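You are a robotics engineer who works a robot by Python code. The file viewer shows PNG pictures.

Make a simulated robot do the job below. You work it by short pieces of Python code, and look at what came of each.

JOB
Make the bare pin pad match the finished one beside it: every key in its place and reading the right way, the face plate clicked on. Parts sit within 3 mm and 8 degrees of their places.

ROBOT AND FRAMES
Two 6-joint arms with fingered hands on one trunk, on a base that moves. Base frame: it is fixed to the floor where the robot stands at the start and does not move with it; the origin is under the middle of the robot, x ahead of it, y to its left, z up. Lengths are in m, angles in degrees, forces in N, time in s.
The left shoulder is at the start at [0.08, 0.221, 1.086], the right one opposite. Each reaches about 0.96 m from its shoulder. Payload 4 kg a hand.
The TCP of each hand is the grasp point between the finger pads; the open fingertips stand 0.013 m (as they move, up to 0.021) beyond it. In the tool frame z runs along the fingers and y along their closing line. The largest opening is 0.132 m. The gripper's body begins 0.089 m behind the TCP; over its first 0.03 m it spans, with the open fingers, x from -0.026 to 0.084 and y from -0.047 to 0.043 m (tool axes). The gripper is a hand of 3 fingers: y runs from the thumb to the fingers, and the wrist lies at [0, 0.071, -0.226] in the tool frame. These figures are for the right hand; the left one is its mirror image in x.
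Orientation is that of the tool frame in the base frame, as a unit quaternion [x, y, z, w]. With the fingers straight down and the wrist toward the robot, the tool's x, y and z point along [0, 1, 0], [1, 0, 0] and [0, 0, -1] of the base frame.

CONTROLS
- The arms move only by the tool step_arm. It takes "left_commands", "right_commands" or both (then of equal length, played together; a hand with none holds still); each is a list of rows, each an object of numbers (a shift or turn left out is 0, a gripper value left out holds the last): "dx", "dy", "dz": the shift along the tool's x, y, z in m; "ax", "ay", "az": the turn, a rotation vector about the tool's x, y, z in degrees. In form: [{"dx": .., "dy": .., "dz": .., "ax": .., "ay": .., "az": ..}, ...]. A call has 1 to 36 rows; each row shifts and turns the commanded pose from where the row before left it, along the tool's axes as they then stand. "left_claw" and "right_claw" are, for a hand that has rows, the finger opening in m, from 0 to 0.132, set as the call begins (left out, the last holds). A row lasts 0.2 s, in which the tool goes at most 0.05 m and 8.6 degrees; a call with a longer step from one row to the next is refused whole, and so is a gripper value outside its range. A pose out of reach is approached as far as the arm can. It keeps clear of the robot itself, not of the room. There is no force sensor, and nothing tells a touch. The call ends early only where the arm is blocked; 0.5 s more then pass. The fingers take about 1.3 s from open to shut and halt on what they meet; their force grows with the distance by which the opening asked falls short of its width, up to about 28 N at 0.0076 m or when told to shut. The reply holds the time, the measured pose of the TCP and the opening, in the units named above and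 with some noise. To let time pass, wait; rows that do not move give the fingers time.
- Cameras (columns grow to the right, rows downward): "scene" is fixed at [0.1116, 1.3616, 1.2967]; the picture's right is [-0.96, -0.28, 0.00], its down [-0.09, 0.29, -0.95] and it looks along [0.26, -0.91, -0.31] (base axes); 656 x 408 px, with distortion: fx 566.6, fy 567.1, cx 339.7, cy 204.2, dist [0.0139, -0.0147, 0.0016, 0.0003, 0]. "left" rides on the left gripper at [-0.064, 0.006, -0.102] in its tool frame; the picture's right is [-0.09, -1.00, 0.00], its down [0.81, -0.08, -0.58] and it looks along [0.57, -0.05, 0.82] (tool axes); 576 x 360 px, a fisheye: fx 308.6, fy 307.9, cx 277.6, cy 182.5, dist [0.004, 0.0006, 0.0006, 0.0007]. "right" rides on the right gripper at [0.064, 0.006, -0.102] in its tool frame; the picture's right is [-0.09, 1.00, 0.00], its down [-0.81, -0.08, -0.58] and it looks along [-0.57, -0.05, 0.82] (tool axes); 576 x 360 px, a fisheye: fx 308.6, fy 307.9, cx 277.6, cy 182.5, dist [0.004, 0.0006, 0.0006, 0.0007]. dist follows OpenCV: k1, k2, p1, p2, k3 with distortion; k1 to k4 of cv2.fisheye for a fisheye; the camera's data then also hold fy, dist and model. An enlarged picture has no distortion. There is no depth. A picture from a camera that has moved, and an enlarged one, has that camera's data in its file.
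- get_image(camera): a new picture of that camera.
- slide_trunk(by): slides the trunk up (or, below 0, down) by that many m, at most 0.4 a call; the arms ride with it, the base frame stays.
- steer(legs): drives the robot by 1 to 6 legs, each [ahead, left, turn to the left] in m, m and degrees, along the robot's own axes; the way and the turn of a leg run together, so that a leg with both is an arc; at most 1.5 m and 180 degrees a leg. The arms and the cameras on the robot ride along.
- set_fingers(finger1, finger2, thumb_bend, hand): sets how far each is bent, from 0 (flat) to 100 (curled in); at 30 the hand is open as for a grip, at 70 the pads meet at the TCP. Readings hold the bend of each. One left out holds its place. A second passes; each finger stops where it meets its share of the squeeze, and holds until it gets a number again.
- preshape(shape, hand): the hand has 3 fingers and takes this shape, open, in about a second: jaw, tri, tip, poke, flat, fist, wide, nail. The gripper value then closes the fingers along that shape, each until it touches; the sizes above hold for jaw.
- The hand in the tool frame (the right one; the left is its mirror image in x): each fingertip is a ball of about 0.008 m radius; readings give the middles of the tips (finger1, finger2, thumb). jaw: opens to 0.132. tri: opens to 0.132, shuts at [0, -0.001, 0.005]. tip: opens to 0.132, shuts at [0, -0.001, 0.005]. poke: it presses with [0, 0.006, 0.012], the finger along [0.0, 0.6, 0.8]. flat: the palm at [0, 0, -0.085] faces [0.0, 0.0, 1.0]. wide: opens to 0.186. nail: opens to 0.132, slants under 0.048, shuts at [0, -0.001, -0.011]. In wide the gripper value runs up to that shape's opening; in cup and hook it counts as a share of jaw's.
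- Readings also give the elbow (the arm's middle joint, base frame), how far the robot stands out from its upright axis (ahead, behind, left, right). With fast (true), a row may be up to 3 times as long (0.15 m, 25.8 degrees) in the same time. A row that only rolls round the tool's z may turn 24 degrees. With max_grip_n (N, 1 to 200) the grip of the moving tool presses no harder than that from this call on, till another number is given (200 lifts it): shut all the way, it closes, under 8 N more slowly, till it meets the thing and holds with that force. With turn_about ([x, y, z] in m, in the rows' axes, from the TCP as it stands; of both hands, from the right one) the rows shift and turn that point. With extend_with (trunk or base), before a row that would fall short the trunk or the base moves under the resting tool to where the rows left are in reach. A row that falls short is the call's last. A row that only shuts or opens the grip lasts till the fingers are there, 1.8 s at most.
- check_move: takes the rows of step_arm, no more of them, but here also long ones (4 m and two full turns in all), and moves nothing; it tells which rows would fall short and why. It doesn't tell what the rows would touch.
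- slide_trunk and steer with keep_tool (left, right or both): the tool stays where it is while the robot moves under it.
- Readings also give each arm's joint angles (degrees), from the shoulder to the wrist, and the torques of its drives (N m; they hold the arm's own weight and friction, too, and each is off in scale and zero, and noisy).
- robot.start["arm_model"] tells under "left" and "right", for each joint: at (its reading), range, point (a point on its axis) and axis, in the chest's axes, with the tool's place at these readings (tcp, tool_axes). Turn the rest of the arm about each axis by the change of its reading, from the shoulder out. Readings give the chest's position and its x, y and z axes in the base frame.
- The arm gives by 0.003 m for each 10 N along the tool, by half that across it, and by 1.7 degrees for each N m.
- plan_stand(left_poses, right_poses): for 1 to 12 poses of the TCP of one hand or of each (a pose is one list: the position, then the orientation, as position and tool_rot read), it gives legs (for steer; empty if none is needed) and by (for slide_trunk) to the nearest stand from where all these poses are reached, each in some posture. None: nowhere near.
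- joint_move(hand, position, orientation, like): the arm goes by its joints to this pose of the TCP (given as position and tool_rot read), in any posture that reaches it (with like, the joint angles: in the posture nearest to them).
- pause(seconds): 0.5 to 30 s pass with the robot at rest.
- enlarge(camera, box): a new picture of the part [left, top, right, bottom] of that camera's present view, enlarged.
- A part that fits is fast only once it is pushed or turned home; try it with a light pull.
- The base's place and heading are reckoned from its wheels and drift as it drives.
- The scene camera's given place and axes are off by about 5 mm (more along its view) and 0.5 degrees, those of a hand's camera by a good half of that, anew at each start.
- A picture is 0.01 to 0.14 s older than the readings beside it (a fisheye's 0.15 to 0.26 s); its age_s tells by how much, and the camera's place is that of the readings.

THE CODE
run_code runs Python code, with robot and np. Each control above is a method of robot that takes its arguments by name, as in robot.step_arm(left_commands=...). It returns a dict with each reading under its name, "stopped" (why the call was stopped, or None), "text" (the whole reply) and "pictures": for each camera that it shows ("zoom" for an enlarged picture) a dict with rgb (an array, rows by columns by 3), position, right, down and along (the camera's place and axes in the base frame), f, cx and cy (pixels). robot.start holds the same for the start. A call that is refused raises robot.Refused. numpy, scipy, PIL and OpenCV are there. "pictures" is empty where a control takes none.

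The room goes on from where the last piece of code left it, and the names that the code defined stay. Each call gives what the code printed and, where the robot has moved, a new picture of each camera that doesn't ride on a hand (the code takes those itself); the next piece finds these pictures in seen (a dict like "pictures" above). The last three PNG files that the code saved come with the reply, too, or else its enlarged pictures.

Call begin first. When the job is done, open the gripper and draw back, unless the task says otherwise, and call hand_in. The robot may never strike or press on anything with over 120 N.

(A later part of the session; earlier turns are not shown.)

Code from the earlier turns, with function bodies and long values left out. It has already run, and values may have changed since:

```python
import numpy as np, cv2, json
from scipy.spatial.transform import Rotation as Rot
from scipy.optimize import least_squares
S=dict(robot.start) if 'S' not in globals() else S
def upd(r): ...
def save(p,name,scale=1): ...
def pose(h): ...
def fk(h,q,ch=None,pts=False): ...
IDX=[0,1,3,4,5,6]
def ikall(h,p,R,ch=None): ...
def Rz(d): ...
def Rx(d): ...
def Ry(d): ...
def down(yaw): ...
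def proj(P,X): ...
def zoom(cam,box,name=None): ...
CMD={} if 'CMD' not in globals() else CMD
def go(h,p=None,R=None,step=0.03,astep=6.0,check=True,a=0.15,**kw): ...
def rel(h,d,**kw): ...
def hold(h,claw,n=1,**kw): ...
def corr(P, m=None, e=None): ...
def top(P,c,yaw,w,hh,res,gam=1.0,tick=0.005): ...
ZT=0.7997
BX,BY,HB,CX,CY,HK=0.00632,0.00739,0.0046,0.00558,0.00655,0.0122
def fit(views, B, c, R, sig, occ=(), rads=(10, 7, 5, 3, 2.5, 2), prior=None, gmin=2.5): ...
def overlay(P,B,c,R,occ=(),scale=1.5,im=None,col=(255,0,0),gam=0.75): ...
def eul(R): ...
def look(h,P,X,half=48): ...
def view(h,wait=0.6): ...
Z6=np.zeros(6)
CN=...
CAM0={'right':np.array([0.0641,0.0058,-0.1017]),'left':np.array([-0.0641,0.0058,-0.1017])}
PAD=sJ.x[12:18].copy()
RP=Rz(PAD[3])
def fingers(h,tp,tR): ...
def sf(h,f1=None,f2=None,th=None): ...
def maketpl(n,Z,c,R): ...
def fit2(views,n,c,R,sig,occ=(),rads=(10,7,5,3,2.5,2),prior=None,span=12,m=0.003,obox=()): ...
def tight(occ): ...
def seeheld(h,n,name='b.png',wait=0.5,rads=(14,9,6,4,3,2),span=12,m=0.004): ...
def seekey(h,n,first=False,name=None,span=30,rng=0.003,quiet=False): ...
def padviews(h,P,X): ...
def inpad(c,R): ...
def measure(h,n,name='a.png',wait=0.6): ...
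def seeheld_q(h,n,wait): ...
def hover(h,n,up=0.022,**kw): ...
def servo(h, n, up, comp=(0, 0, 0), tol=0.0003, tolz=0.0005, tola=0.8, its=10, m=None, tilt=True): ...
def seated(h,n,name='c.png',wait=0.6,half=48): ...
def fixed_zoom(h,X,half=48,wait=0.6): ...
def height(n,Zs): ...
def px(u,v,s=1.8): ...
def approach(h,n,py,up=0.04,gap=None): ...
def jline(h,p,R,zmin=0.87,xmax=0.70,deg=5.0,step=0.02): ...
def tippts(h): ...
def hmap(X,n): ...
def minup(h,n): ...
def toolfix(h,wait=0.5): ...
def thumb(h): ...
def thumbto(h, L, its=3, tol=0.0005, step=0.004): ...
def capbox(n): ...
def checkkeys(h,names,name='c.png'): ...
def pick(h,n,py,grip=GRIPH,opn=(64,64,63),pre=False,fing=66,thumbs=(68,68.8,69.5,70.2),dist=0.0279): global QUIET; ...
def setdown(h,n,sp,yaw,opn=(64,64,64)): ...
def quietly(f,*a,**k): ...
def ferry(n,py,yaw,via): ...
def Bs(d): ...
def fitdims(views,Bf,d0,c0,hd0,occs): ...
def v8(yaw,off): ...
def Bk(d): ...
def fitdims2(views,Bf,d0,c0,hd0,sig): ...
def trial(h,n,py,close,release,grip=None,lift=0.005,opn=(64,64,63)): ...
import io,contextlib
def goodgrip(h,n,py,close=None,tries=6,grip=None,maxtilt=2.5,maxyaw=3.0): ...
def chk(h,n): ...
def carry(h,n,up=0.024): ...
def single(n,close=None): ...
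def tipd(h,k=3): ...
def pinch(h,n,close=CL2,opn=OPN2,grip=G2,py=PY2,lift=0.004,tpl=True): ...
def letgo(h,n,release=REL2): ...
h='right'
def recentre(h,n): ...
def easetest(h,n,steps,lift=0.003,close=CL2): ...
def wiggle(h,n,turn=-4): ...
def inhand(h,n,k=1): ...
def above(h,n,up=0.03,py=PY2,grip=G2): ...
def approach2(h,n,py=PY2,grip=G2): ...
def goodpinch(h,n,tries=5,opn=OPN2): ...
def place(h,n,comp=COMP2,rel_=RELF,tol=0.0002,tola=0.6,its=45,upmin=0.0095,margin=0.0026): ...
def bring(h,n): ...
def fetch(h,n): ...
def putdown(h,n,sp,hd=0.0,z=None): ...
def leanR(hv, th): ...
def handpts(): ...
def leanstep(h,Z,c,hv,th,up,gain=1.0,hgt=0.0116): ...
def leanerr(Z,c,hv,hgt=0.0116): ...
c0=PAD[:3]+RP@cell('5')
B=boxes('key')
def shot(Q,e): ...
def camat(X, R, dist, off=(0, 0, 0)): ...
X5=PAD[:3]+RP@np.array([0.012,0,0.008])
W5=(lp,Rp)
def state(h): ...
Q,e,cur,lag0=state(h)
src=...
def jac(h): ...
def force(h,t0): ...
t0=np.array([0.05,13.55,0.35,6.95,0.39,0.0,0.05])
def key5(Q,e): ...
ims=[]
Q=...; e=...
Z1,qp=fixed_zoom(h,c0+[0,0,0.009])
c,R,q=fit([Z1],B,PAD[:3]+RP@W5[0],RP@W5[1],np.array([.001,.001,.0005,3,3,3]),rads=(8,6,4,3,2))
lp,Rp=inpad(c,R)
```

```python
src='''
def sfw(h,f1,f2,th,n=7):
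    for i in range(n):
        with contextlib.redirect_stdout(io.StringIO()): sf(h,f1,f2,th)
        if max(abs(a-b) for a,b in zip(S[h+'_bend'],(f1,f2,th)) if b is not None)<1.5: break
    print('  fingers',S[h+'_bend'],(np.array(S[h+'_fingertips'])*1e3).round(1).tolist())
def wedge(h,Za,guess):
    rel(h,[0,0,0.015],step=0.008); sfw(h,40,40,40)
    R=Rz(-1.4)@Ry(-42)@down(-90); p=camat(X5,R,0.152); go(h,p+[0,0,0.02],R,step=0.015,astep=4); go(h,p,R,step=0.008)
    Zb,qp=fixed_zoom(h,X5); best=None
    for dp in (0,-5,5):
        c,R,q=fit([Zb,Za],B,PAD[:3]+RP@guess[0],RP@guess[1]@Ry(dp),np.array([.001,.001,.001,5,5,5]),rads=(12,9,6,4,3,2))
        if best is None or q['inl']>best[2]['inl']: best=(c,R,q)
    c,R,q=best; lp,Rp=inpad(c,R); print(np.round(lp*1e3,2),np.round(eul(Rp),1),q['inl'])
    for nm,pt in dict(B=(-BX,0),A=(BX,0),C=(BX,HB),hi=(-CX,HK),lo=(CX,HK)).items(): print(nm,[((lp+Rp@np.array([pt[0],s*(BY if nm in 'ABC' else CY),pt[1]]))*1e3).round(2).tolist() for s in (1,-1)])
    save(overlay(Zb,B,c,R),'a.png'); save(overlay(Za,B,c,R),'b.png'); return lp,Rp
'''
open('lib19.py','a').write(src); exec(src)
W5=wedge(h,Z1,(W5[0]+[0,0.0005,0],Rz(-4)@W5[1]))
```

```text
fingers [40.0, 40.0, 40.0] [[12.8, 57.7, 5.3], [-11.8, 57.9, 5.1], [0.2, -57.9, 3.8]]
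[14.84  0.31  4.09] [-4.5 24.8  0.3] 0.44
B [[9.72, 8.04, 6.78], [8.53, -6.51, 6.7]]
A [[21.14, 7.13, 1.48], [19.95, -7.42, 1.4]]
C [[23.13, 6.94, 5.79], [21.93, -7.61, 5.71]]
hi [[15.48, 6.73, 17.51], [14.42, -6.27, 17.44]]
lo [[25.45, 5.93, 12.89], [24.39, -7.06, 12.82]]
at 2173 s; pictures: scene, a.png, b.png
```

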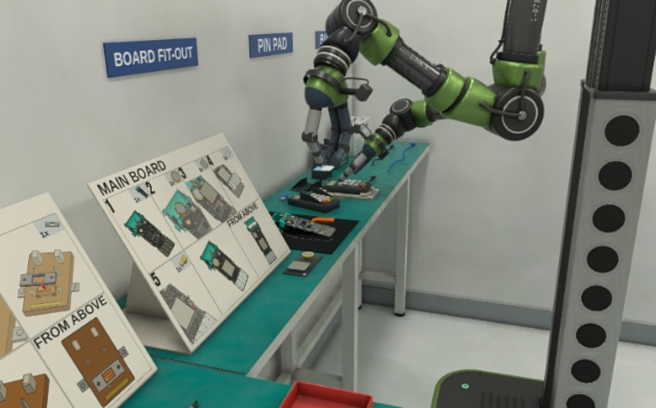

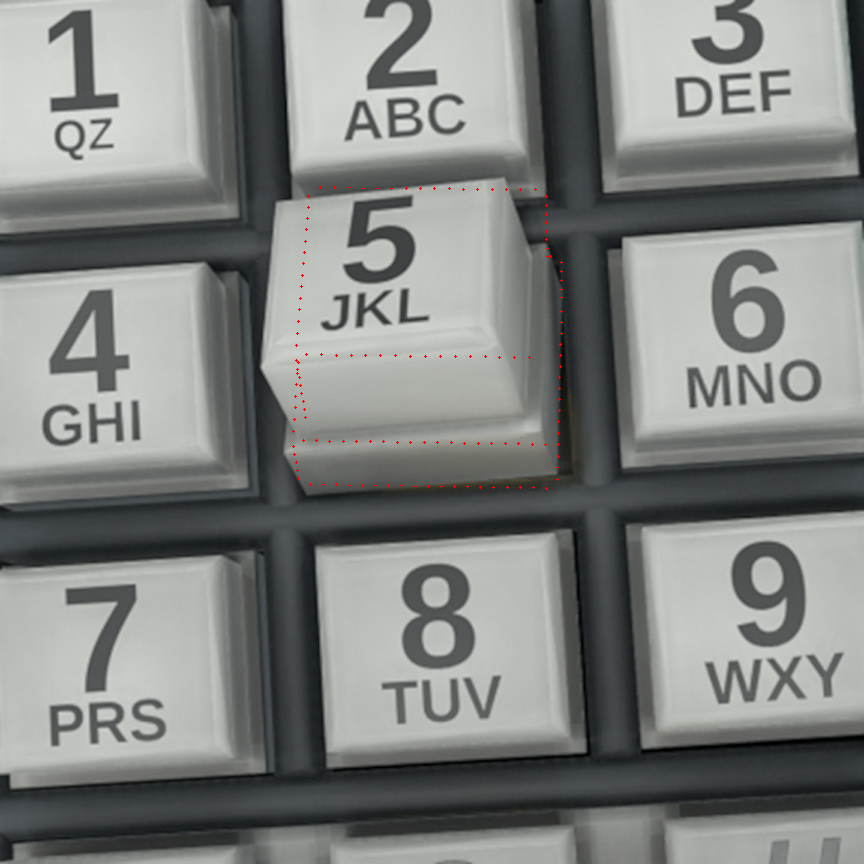

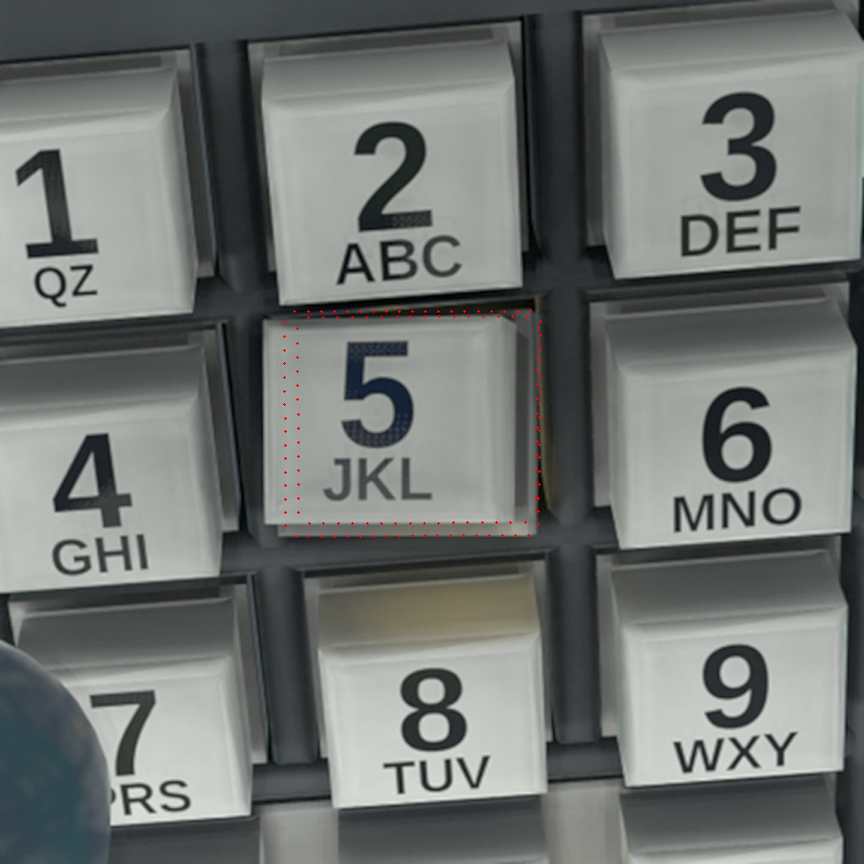

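```python
Zb,qp=fixed_zoom(h,X5)
obs=[(Zb,(CX,CY,HK),(277,202)),(Zb,(CX,-CY,HK),(505,179)),(Zb,(-CX,CY,HK),(262,367)),(Zb,(-CX,-CY,HK),(497,343)),(Zb,(-BX,BY,0),(310,494)),(Zb,(-BX,-BY,0),(558,474)),(Zb,(-BX,BY,HB),(284,456)),
     (Z1,(CX,CY,HK),(263,320)),(Z1,(-CX,CY,HK),(264,523)),(Z1,(CX,-CY,HK),(505,316)),(Z1,(-BX,-BY,0),(537,535))]
def f(x):
    R=RP@Rot.from_euler('ZYX',x[3:],degrees=True).as_matrix(); c=PAD[:3]+RP@x[:3]*1e-3
    return np.concatenate([proj(P_,c+R@np.array(X))[0]-((np.array(uv)+0.5)/1.5-0.5) for P_,X,uv in obs])
s=least_squares(f,[15,0,4,0,25,-8],loss='soft_l1'); print(s.x,s.fun.round(1))
c,R,q=fit([Zb,Z1],B,PAD[:3]+RP@s.x[:3]*1e-3,RP@Rot.from_euler('ZYX',s.x[3:],degrees=True).as_matrix(),np.array([.001,.001,.001,5,5,5]),rads=(6,4,3,2))
lp,Rp=inpad(c,R); W5=(lp,Rp); print(np.round(lp*1e3,2),np.round(eul(Rp),1),q['inl'])
for nm,pt in dict(B=(-BX,0),A=(BX,0),C=(BX,HB),hi=(-CX,HK),lo=(CX,HK)).items(): print(nm,[((lp+Rp@np.array([pt[0],s_*(BY if nm in 'ABC' else CY),pt[1]]))*1e3).round(2).tolist() for s_ in (1,-1)])
save(overlay(Zb,B,c,R),'a.png'); save(overlay(Z1,B,c,R),'b.png')
```

```text
[ 14.8689  -0.0467   4.3576  -4.7681  24.8268 -11.0206] [ 0.1 -0.3  0.6 -1.6 -0.6  0.4  1.1  1.3 -0.6  1.   1.1  0.3  1.  -2.1 -0.2 -0.6 -0.4  0.3 -3.3 -0.2 -0.2  0.4]
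[14.86  0.14  4.18] [ -4.4  24.9 -10.2] 0.73
B [[9.16, 7.78, 5.65], [9.14, -6.63, 8.0]]
A [[20.57, 6.9, 0.35], [20.55, -7.51, 2.7]]
C [[22.6, 7.59, 4.59], [22.58, -6.82, 6.94]]
hi [[15.08, 8.73, 16.34], [15.06, -4.14, 18.44]]
lo [[25.05, 7.96, 11.7], [25.03, -4.91, 13.8]]
at 2173 s; pictures: scene, a.png, b.png
```

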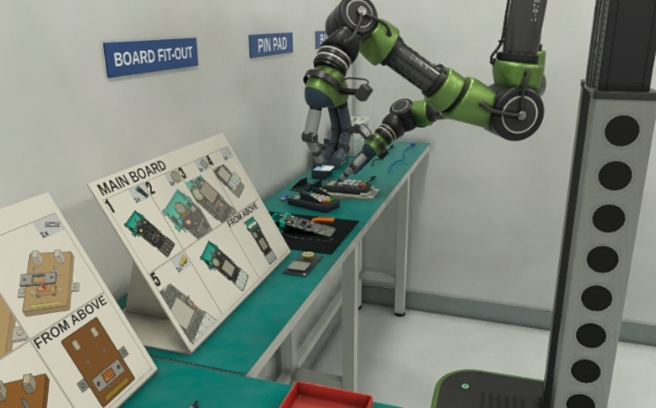

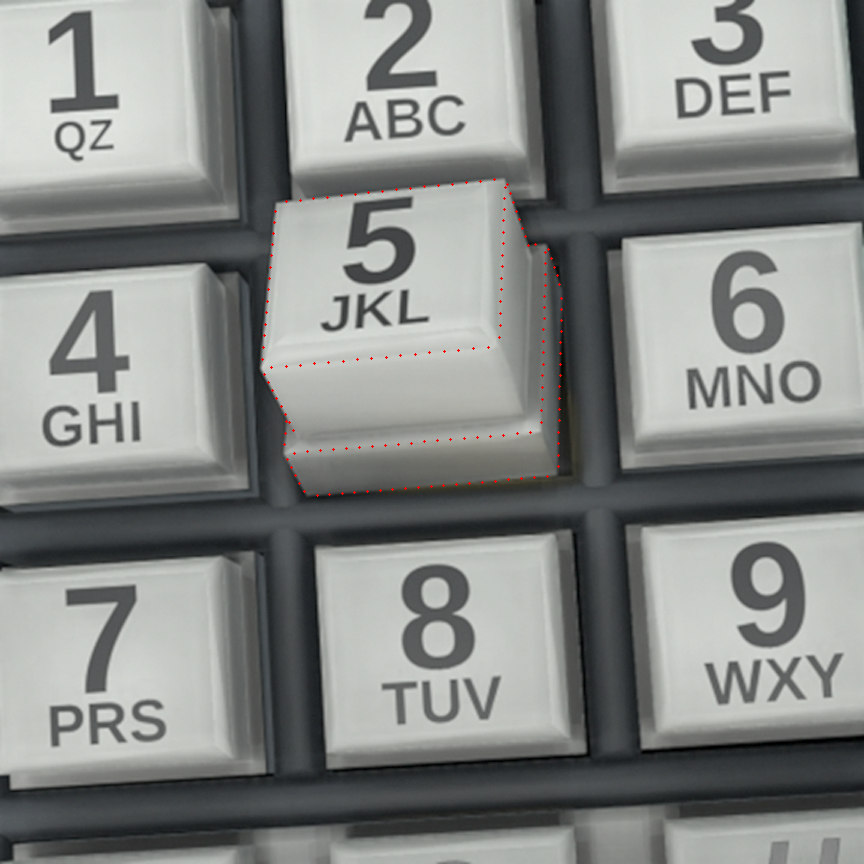

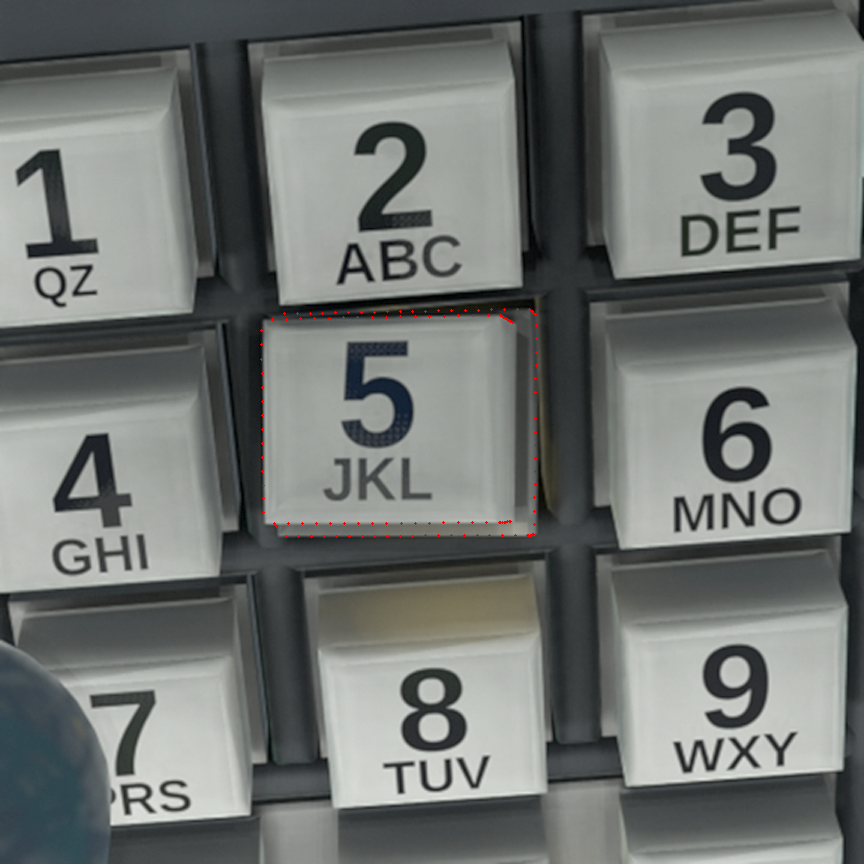

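```python
R=down(-80); go(h,[0.50,-0.14,0.92],R,step=0.015,astep=4)
sfw(h,45,0,45); P=view(h,0.6); save(P,'a.png',1.6)
Zs=zoom('scene',[300,110,400,210],'b.png')
```

```text
fingers [45.0, 1.0, 45.0] [[11.7, 48.6, 5.1], [-11.7, 103.7, -13.5], [-0.2, -51.0, 3.4]]
at 2179 s; pictures: scene, a.png, b.png
```

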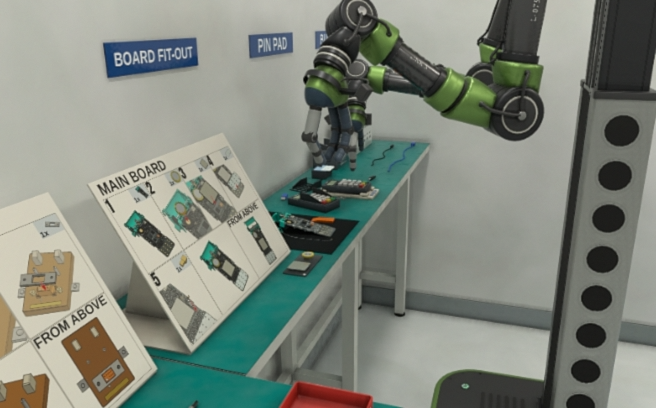

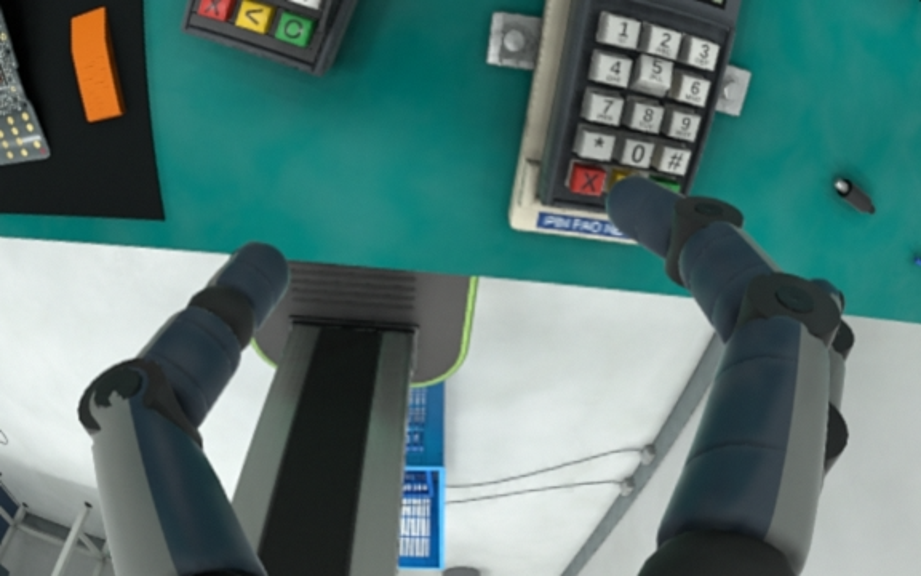

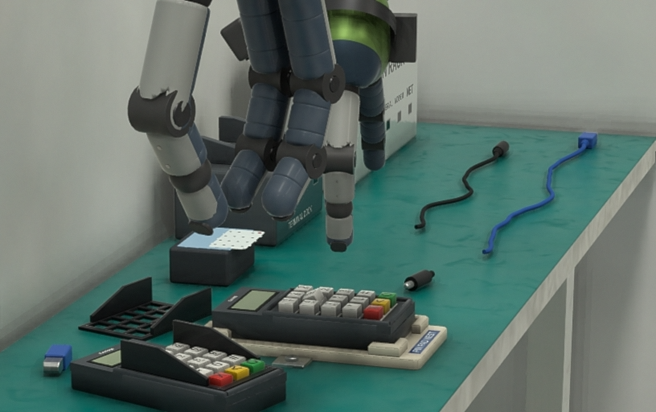

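```python
ims=[]
for shp in ('poke','flat'):
    upd(robot.preshape(shape='jaw',hand=h)); upd(robot.pause(seconds=1.0))
    upd(robot.preshape(shape=shp,hand=h)); upd(robot.pause(seconds=1.5))
    print(shp,S[h+'_bend'],(np.array(S[h+'_fingertips'])*1e3).round(1).tolist(),S[h+'_finger_gap']); ims.append(view(h,0.5)['rgb'])
sfw(h,20,None,20,n=4); ims.append(view(h,0.5)['rgb'])
save(np.vstack(ims),'a.png',1.2)
```

```text
poke [75.0, 75.0, 77.0] [[12.4, 15.2, -23.2], [-12.2, 14.4, -23.6], [0.5, 26.9, -14.8]] 0.0002
flat [57.0, 57.0, 0.0] [[11.6, 23.1, 16.5], [-12.2, 23.3, 16.1], [0.3, 21.4, 2.1]] 0.0
  fingers [20.0, 64.0, 22.0] [[11.2, 85.3, -0.2], [-11.8, 10.1, 14.3], [-0.2, -85.4, -0.8]]
at 2194 s; pictures: scene, a.png
```

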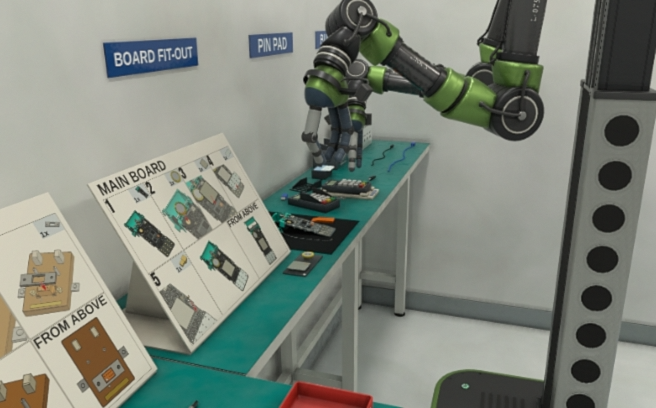

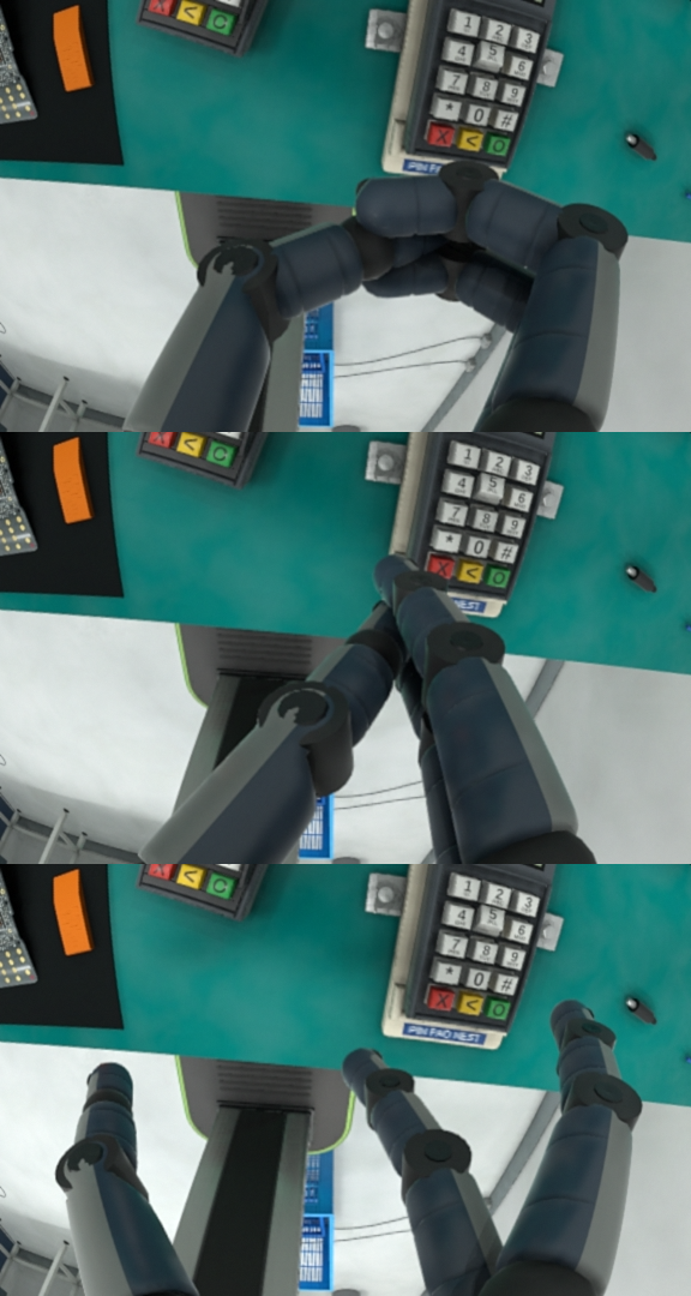

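```python
def tipsmm(h): return (np.array(S[h+'_fingertips'])*1e3).round(1).tolist()
upd(robot.preshape(shape='jaw',hand=h)); hold(h,0.132,n=2)
upd(robot.preshape(shape='flat',hand=h)); upd(robot.pause(seconds=1.5)); print(S[h+'_bend'],tipsmm(h))
hold(h,0.132,n=3); upd(robot.pause(seconds=1.0)); print(S[h+'_bend'],tipsmm(h))
sfw(h,20,None,20,n=4); upd(robot.pause(seconds=1.0)); print(S[h+'_bend'],tipsmm(h))
P=view(h,0.5); save(P,'a.png',1.5)
```

```text
[55.0, 57.0, 1.0] [[12.4, 22.5, 15.7], [-11.5, 22.3, 15.4], [0.0, 20.4, 3.2]]
[55.0, 57.0, 1.0] [[12.4, 22.5, 15.7], [-11.5, 22.3, 15.4], [0.0, 20.4, 3.2]]
  fingers [19.0, 64.0, 20.0] [[11.7, 85.7, 0.1], [-12.2, 9.7, 14.2], [0.6, -84.5, -1.5]]
[20.0, 64.0, 20.0] [[12.7, 85.0, 0.4], [-12.2, 9.7, 14.2], [0.6, -84.5, -1.5]]
at 2207 s; pictures: scene, a.png
```

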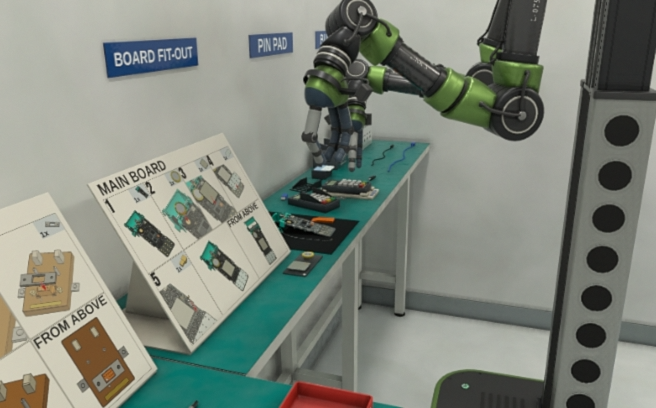

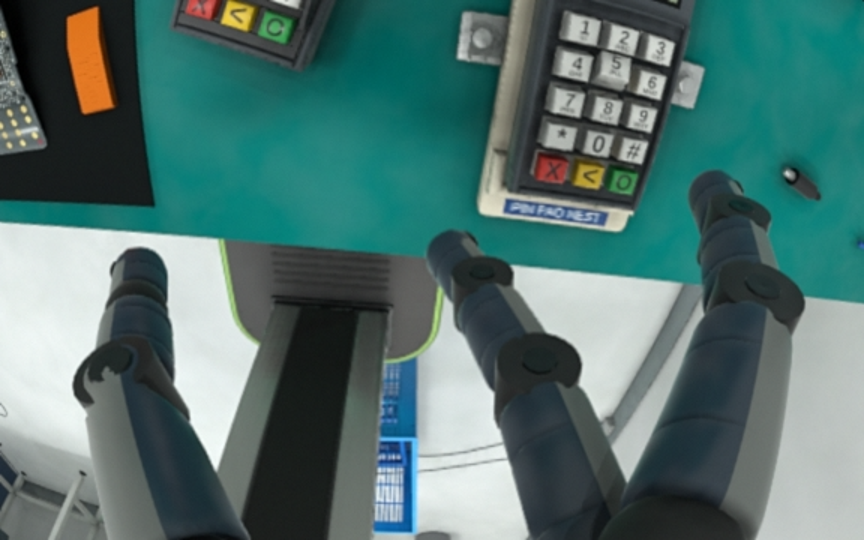

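```python
sfw(h,3,None,3,n=4)
def f2(h): return np.array(S[h+'_fingertips'][1])
F2=f2(h); R=down(-80)@Rx(-6); print('finger axis in base',R@np.array([0,-0.18,0.98]))
print([ (R@(np.array(t)-F2))[2] for t in S[h+'_fingertips']])
p=np.array([0.472,-0.075,ZT+0.008])-R@F2
go(h,p+[0,0,0.05],R,step=0.015); go(h,p+[0,0,0.012],step=0.008); go(h,p+[0,0,0.004],step=0.002)
T=[]
for i in range(3): rel(h,[0,0,-0.0005],step=0.0005); T.append(S[h+'_joint torques'])
t0=np.mean(T,0); print(t0)
for i in range(14):
    rel(h,[0,0,-0.001],step=0.0005); tp,tR=pose(h); F=force(h,t0); print('tip',((tp+tR@f2(h)-[0.472,-0.075,ZT])*1e3).round(1),'lag %.1f'%((CMD[h][0]-tp)[2]*1e3),tipsmm(h)[1],'F',F.round(1))
    if F[2]>18 or np.linalg.norm(f2(h)-F2)>0.006: break
go(h,p+[0,0,0.004],step=0.002,a=0,check=False); go(h,p+[0,0,0.06],step=0.01); print(tipsmm(h))
```

```text
fingers [4.0, 64.0, 14.0] [[11.9, 100.5, -10.6], [-12.2, 9.7, 14.2], [0.0, -101.3, -13.4]]
finger axis in base [-0.0133  0.0754 -0.9934]
[np.float64(0.03415532746983611), np.float64(0.0), np.float64(0.0158461448894548)]
[-0.0367 11.7567  0.3167  7.14    0.3267  0.1333  0.0067]
tip [-0.5 -1.6 10. ] lag -0.4 [-12.2, 9.7, 14.2] F [ 0.5  1.3 -1.4]
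tip [-0.1  0.5  9.8] lag -1.2 [-12.2, 9.7, 14.2] F [-0.2 -0.5  0.7]
tip [-0.3  0.1  9.3] lag -1.7 [-12.2, 9.7, 14.2] F [-0.3  0.3  0.3]
tip [0.1 0.1 9.4] lag -2.8 [-12.2, 9.7, 14.2] F [-0.  -0.   0.7]
tip [0.3 0.8 6.6] lag -1.0 [-12.2, 9.7, 14.2] F [-0.3 -0.1  1.8]
tip [0.3 0.9 6.6] lag -2.0 [-12.2, 9.7, 14.2] F [0.3 0.3 1.2]
tip [0.7 1.9 6.2] lag -2.8 [-11.7, 8.5, 14.3] F [-1.3 -1.3  8.3]
tip [0.6 2.  6.2] lag -3.8 [-11.7, 8.5, 14.3] F [-1.3  0.1  7.1]
tip [0.6 2.1 6.1] lag -4.7 [-11.7, 8.5, 14.3] F [-2.2 -1.7 10.1]
tip [0.6 1.9 6.1] lag -5.7 [-11.7, 8.5, 14.3] F [-0.5  0.2  8.5]
tip [0.9 1.5 6.2] lag -6.7 [-11.7, 8.5, 14.3] F [-2.5 -0.4 11.7]
tip [1.  0.1 6. ] lag -7.5 [-11.7, 8.5, 14.3] F [-2.1 -0.8 14.9]
tip [0.9 0.5 6. ] lag -8.5 [-11.7, 8.5, 14.3] F [-4.5 -2.4 19.8]
[[11.9, 100.5, -10.6], [-11.7, 8.5, 14.3], [0.0, -101.3, -13.4]]
at 2230 s; pictures: scene
```

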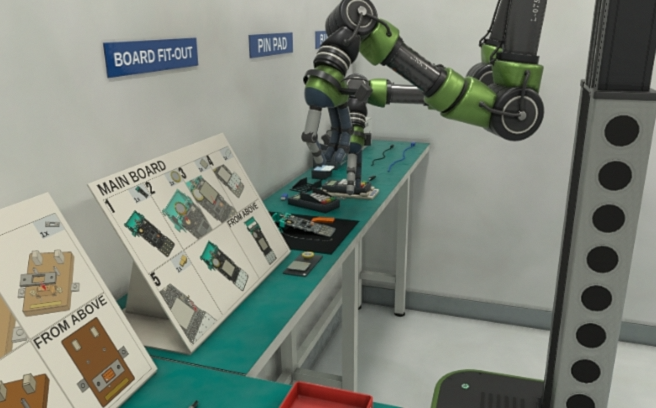

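```python
src='''
def fstate(h,t0=None):
    Q,e,qp=toolfix(h); cur=RP.T@(Q['tp']+Q['tR']@f2(h)-PAD[:3]); lag=CMD[h][0]-Q['tp']; F=force(h,t0) if t0 is not None else np.zeros(3)
    print('  tip',(cur*1e3).round(1),'lag',(lag*1e3).round(1),'f2',tipsmm(h)[1],'F',F.round(1),qp['inl'],qp['n']); return Q,e,cur,F
def f2to(h,L,its=4,tol=0.0005,step=0.003):
    for it in range(its+1):
        Q,e,qp=toolfix(h); cur=RP.T@(Q['tp']+Q['tR']@f2(h)-PAD[:3]); err=np.array(L)-cur
        if np.abs(err).max()<tol or it==its: break
        rel(h,RP@err*(1 if it==0 else 0.75),step=step)
    print('  tip at',np.round(cur*1e3,1)); return Q,e
_fingers_jaw=fingers if '_fingers_jaw' not in globals() else _fingers_jaw
def fingers_line(h,tp,tR):
    occ=[]
    for i,t in enumerate(np.array(S[h+'_fingertips'])):
        b=np.array([t[0],0.028 if i<2 else -0.032,-0.085])
        for s in np.linspace(0,1,14): occ.append((tp+tR@(t+(b-t)*s),0.011+0.008*s))
    return occ
'''
open('lib20.py','w').write(src); exec(src); fingers=fingers_line
R=CMD[h][1]; p=PAD[:3]+RP@np.array([0.015,-0.0012,0.04])-R@f2(h)
go(h,np.r_[CMD[h][0][:2],p[2]+0.01],step=0.01); go(h,p+[0,0,0.01],step=0.015); go(h,p,step=0.005)
f2to(h,(0.015,-0.0012,0.033),tol=0.0007); Q,e=f2to(h,(0.015,-0.0012,0.029),tol=0.0005)
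ims=[shot(Q,e)]; T=[S[h+'_joint torques']]
rel(h,[0,0,-0.001],step=0.0005); T.append(S[h+'_joint torques']); t0=np.mean(T,0)
for i in range(6):
    rel(h,[0,0,-0.001],step=0.0005); Q,e,cur,F=fstate(h,t0)
    if i in (2,5): ims.append(shot(Q,e))
    if F[2]>12: ims.append(shot(Q,e)); break
save(np.hstack(ims),'a.png',0.8)
```

```text
tip at [15.1 -1.4 33.6]
  tip at [14.9 -1.  28.7]
  tip [15.  -1.9 27.8] lag [-0.4  2.1 -2.2] f2 [-11.7, 8.5, 14.3] F [ 0.2  0.  -0.4] 1.0 210
  tip [16.1 -1.8 27.5] lag [-1.4  2.  -2.9] f2 [-11.7, 8.5, 14.3] F [-0.1  0.1 -0.1] 1.0 213
  tip [16.  -1.9 26.2] lag [-1.3  2.1 -2.7] f2 [-11.7, 8.5, 14.3] F [ 0.1  0.1 -0.1] 1.0 214
  tip [16.1 -1.9 24.9] lag [-1.4  2.1 -2.3] f2 [-11.7, 8.5, 14.3] F [-0.   0.1 -0.1] 1.0 214
  tip [16.3 -3.  24.1] lag [-1.6  3.2 -2.5] f2 [-11.7, 8.5, 14.3] F [-0.2  0.2  0.6] 1.0 214
  tip [16.1 -2.2 23.7] lag [-1.4  2.4 -3.1] f2 [-11.7, 8.5, 14.3] F [ 0.3 -0.4  1.9] 1.0 214
at 2250 s; pictures: scene, a.png
```

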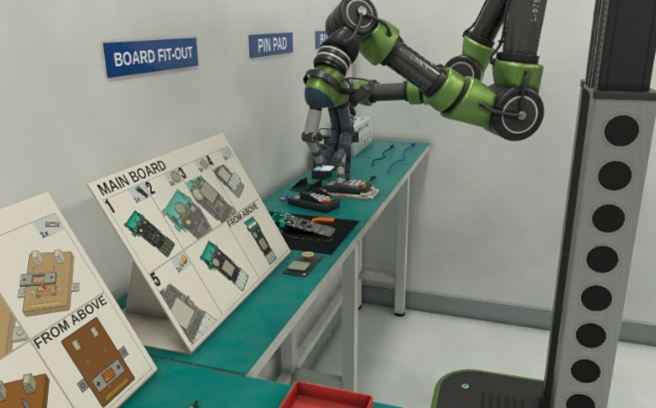

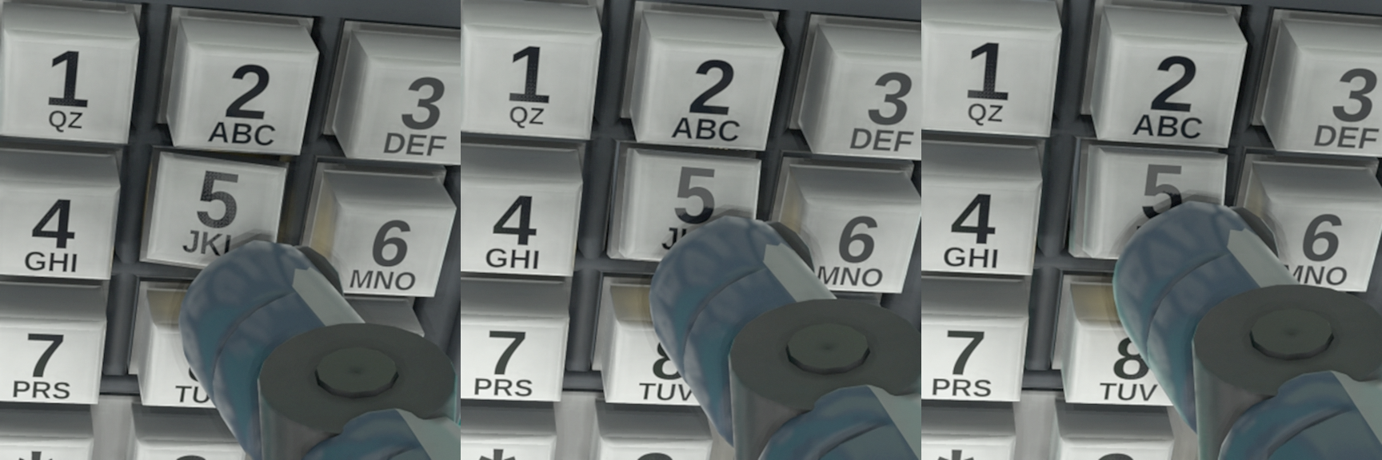

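```python
ims=[]
for i in range(9):
    rel(h,[0,0,-0.001],step=0.0005); Q,e,cur,F=fstate(h,t0); ims.append(shot(Q,e))
    if F[2]>19 or cur[2]<0.0208: break
save(np.hstack([ims[0],ims[len(ims)//2],ims[-1]]),'a.png',0.8)
```

```text
tip [16.1 -3.1 23.1] lag [-1.4  3.3 -3.4] f2 [-11.7, 8.5, 14.3] F [-0.2  0.2  4.1] 1.0 214
  tip [16.1 -3.  23. ] lag [-1.4  3.2 -4.4] f2 [-11.7, 8.5, 14.3] F [-0.1 -0.3  4. ] 1.0 214
  tip [16.1 -3.1 22.7] lag [-1.4  3.3 -5.1] f2 [-11.7, 8.5, 14.3] F [-0.4 -0.4  6.1] 1.0 214
  tip [16.4 -3.2 22.5] lag [-1.7  3.4 -5.9] f2 [-11.7, 8.5, 14.3] F [-0.8 -0.8  8.2] 1.0 214
  tip [16.3 -3.2 22.4] lag [-1.5  3.4 -6.7] f2 [-11.7, 8.5, 14.3] F [-0.1 -0.8 10. ] 1.0 214
  tip [16.6 -3.  22.2] lag [-1.9  3.2 -7.6] f2 [-11.7, 8.5, 14.3] F [-1.7 -1.4 11.6] 1.0 217
  tip [16.7 -3.3 22. ] lag [-2.   3.5 -8.4] f2 [-11.7, 8.5, 14.3] F [-1.1 -1.3 12.7] 1.0 218
  tip [16.9 -3.1 21.8] lag [-2.2  3.3 -9.2] f2 [-11.7, 8.5, 14.3] F [-1.4 -1.7 15. ] 1.0 220
  tip [16.8 -2.9 21.8] lag [ -2.1   3.1 -10.1] f2 [-11.7, 8.5, 14.3] F [-1.3 -1.5 15. ] 1.0 220
at 2261 s; pictures: scene, a.png
```

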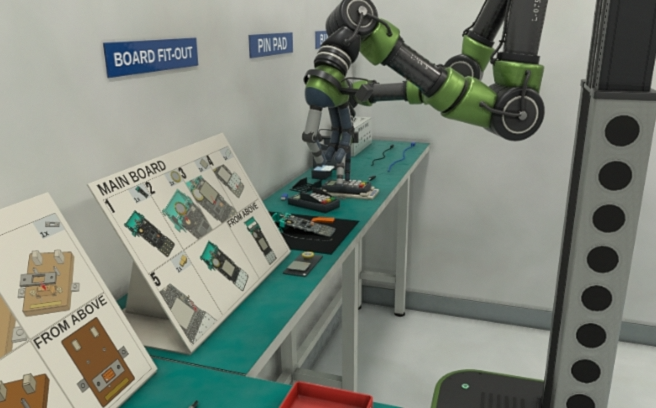

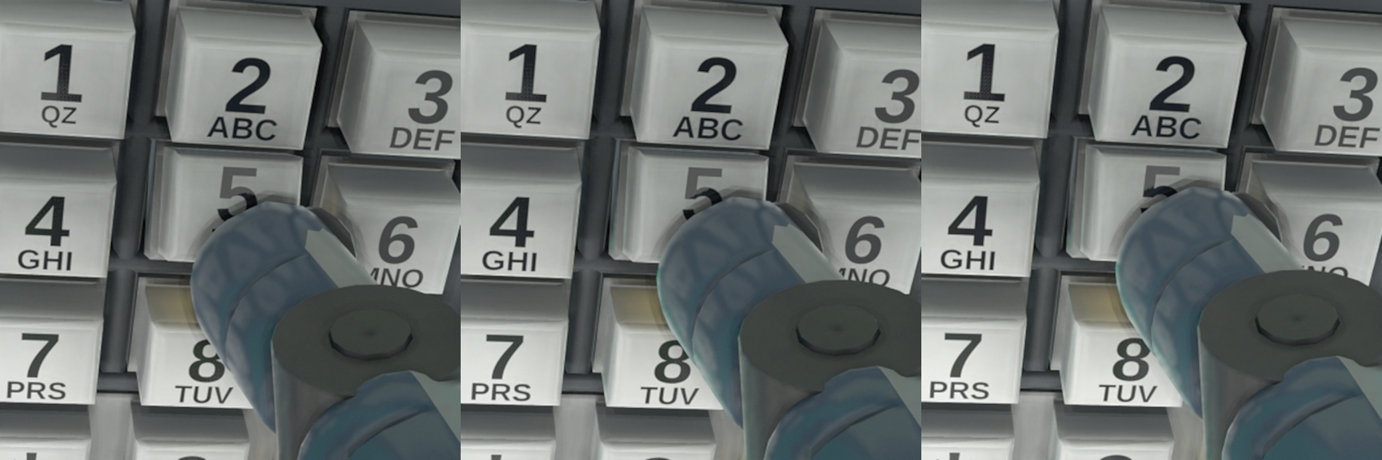

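```python
rel(h,[0,0,0.0045],step=0.001); Q,e,cur,F=fstate(h,t0); ims=[shot(Q,e)]
for i in range(5):
    rel(h,RP@np.array([-0.001,0,0]),step=0.0005); Q,e,cur,F=fstate(h,t0); ims.append(shot(Q,e))
    if cur[0]<0.0138: break
while len(ims)<6: ims.append(ims[0]*0)
save(np.vstack([np.hstack(ims[:3]),np.hstack(ims[3:])]),'a.png',0.8)
```

```text
tip [16.3 -2.4 22.5] lag [-1.6  2.6 -6.4] f2 [-11.7, 8.5, 14.3] F [ 0.2 -1.1  7.7] 1.0 214
  tip [15.8 -2.8 22.7] lag [-2.1  3.  -6.6] f2 [-11.7, 8.5, 14.3] F [1.7 0.  6.6] 1.0 214
  tip [15.3 -2.7 22.7] lag [-2.5  2.9 -6.6] f2 [-11.7, 8.5, 14.3] F [ 2.7 -0.4  5.6] 1.0 213
  tip [15.1 -3.  22.5] lag [-3.3  3.2 -6.4] f2 [-11.7, 8.5, 14.3] F [2.6 0.1 7.6] 1.0 212
  tip [15.  -3.1 22.5] lag [-4.2  3.3 -6.4] f2 [-11.7, 8.5, 14.3] F [ 2.8 -0.   7.6] 1.0 212
  tip [11.9 -4.7 22.5] lag [-2.1  2.9 -6. ] f2 [-12.0, 10.6, 14.1] F [ 0.5 -0.8  6. ] 1.0 206
at 2270 s; pictures: scene, a.png
```

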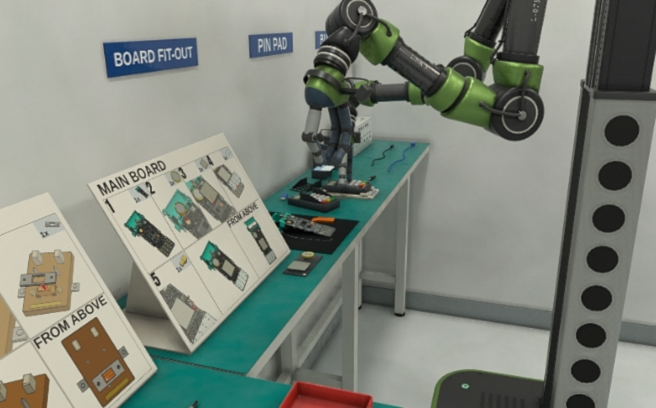

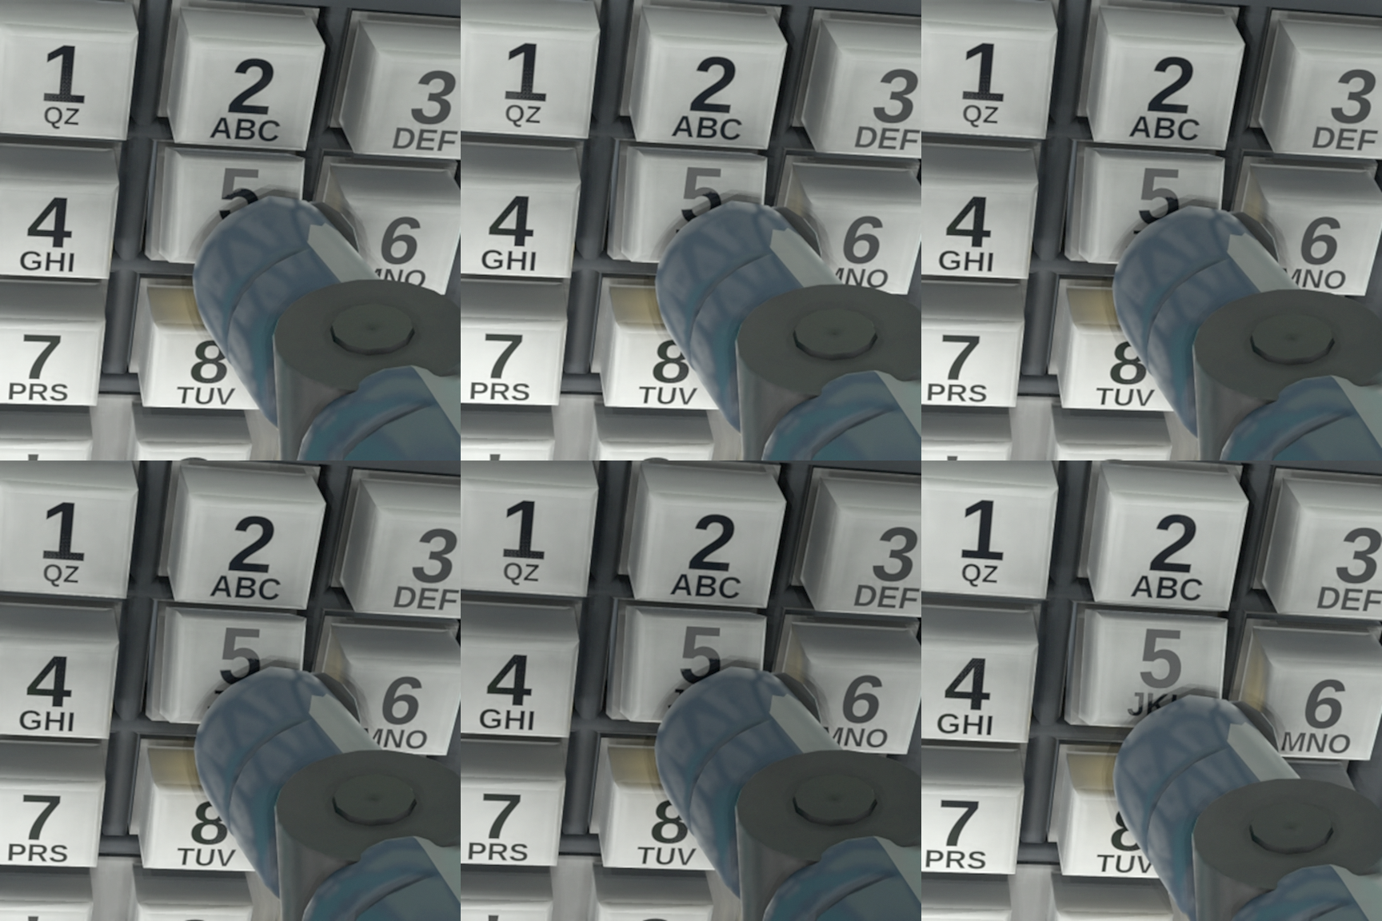

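```python
rel(h,[0.001,0,0.005],step=0.001); rel(h,[0,0,0.02],step=0.004); print(force(h,t0).round(1))
upd(robot.preshape(shape='jaw',hand=h)) if False else None
rel(h,[0,0,0.02],step=0.008)
upd(robot.preshape(shape='jaw',hand=h)); hold(h,0.1,n=3,max_grip_n=5); fingers=_fingers_jaw
go(h,PAD[:3]+RP@np.array([0.013,0.0,0.04]),down(-91.4),step=0.008)
Z1,qp=fixed_zoom(h,c0+[0,0,0.009]); print(qp)
W5=wedge(h,Z1,(np.array([0.01474,-0.0003,0.003]),Ry(24.9)))
```

```text
[ 0.6  0.1 -0.2]
{'inl': 1.0, 'n': 311, 'sd': array([0.03, 0.09, 0.13])}
  fingers [40.0, 40.0, 40.0] [[12.3, 58.0, 5.2], [-11.8, 57.1, 5.0], [0.6, -59.2, 3.7]]
[14.94  0.18  2.93] [-0.3 20.8 -0.2] 0.72
B [[9.07, 7.51, 5.15], [9.02, -7.09, 5.19]]
A [[20.87, 7.45, 0.67], [20.82, -7.15, 0.71]]
C [[22.56, 7.46, 5.11], [22.5, -7.14, 5.15]]
hi [[14.15, 6.74, 16.27], [14.1, -6.3, 16.31]]
lo [[24.45, 6.69, 12.36], [24.4, -6.35, 12.4]]
at 2285 s; pictures: scene, a.png, b.png
```

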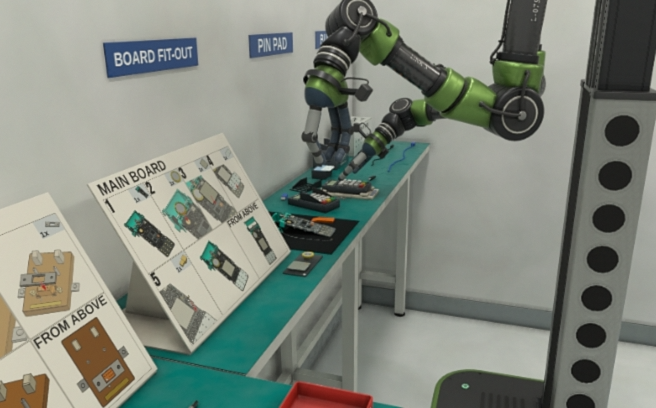

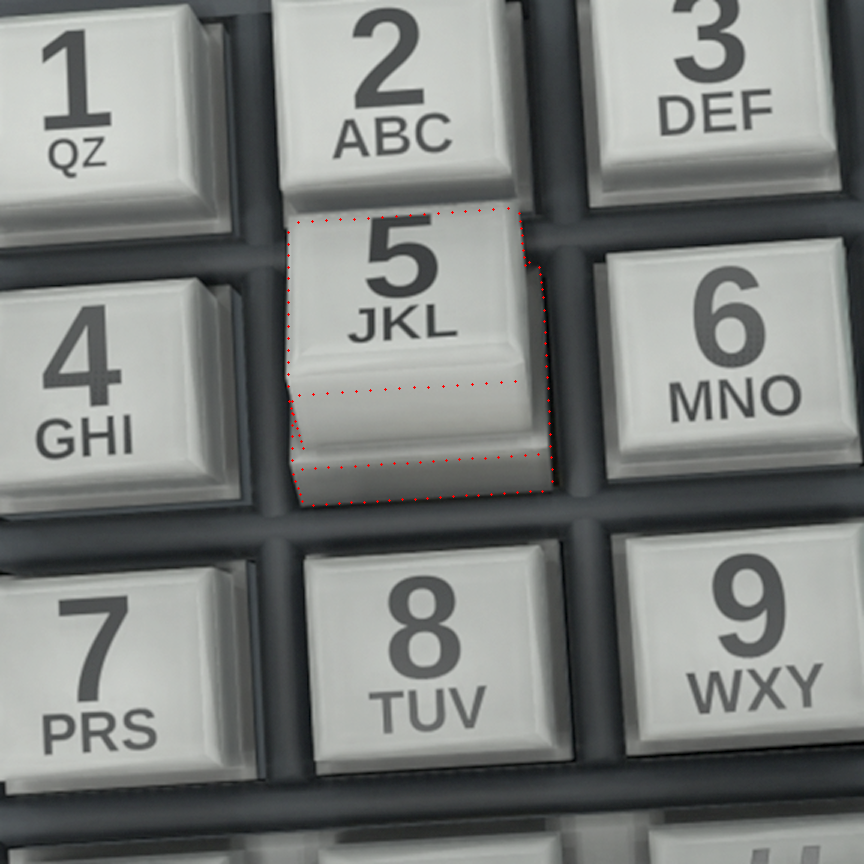

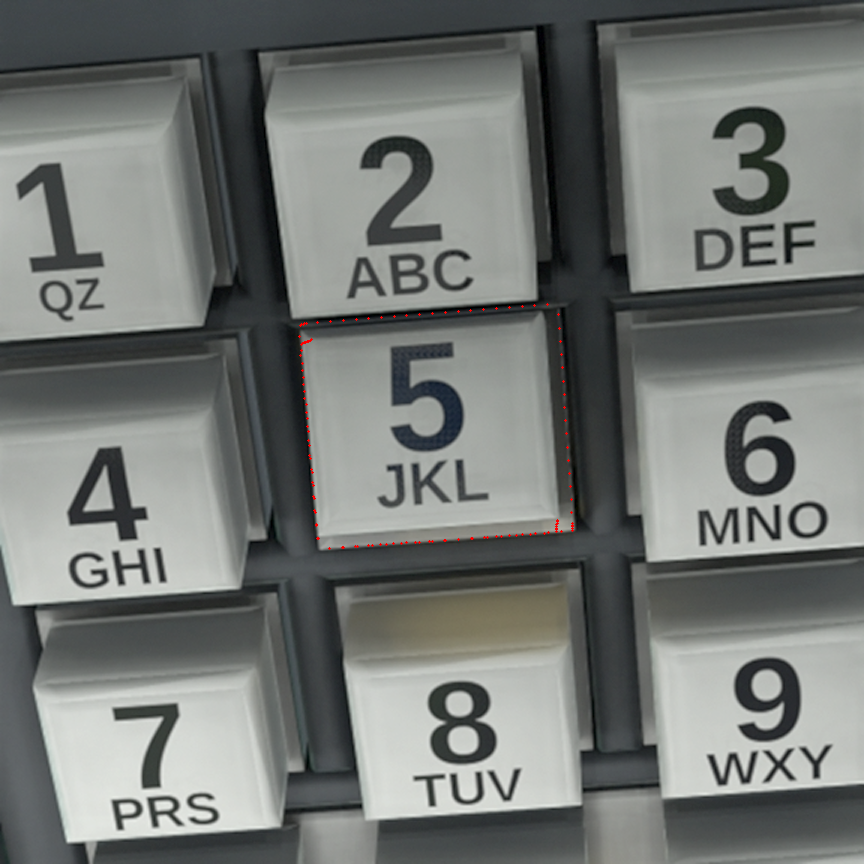

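```python
go(h,[0.52,-0.16,0.93],down(-120),step=0.015,astep=4); go(h,[0.51,-0.12,0.95],down(-150),step=0.015,astep=5)
upd(robot.preshape(shape='nail',hand=h)); hold(h,0.012,n=4); upd(robot.pause(seconds=1.0)); print(tipsmm(h),S[h+'_joint angles'])
tp,tR=pose(h); X=tp+tR@np.array([0,0,-0.005])
def leftpose(X,head,elev,dist,roll=0):
    a=Rz(head)@Ry(elev)@np.array([1.,0,0]); side=Rz(head)@np.array([0,1.,0]); upv=np.cross(a,side)
    # picture's down = tool +x roughly; camera below the hand => picture's down points up
    d=np.cos(np.radians(roll))*upv+np.sin(np.radians(roll))*side; r=np.cross(d,a)
    R=np.array([r,d,a]).T@CN['left'].T; return X-a*dist-R@CAM0['left'],R
for roll in (0,90,-90,180):
    p,R=leftpose(X,-60,0,0.2,roll); print(roll,p,R[:,2],[np.round(q) for q in ikall('left',p,R)])
print(S['left_joint angles'])
```

```text
[[12.3, 13.5, -11.1], [-12.1, 14.3, -11.3], [-0.4, -15.0, -12.4]] [-10.1, -1.0, 0.0, 104.8, 13.8, -66.0, 158.8]
0 [ 0.4708 -0.0505  0.9505] [ 0.4094 -0.7086 -0.5747] [array([-31., -15.,   0., 101., -37., -24., -77.]), array([-31., -15.,   0., 101., 143.,  24., 103.])]
90 [ 0.4659 -0.0533  0.9564] [-0.0886 -0.9961 -0.0003] [array([  -7.,    6.,    0.,   71.,   52.,  -77., -103.]), array([  -7.,    6.,    0.,   71., -128.,   77.,   77.])]
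-90 [ 0.4759 -0.0475  0.9562] [ 0.9069 -0.4213  0.0003] [array([-41.,  -3.,   0.,  54.,   9.,  80., 164.])]
180 [ 0.471  -0.0503  0.9621] [ 0.4089 -0.7088  0.5747] []
[24.3, -2.5, 0.0, 126.8, -27.5, -93.2, -144.1]
at 2295 s; pictures: scene
```

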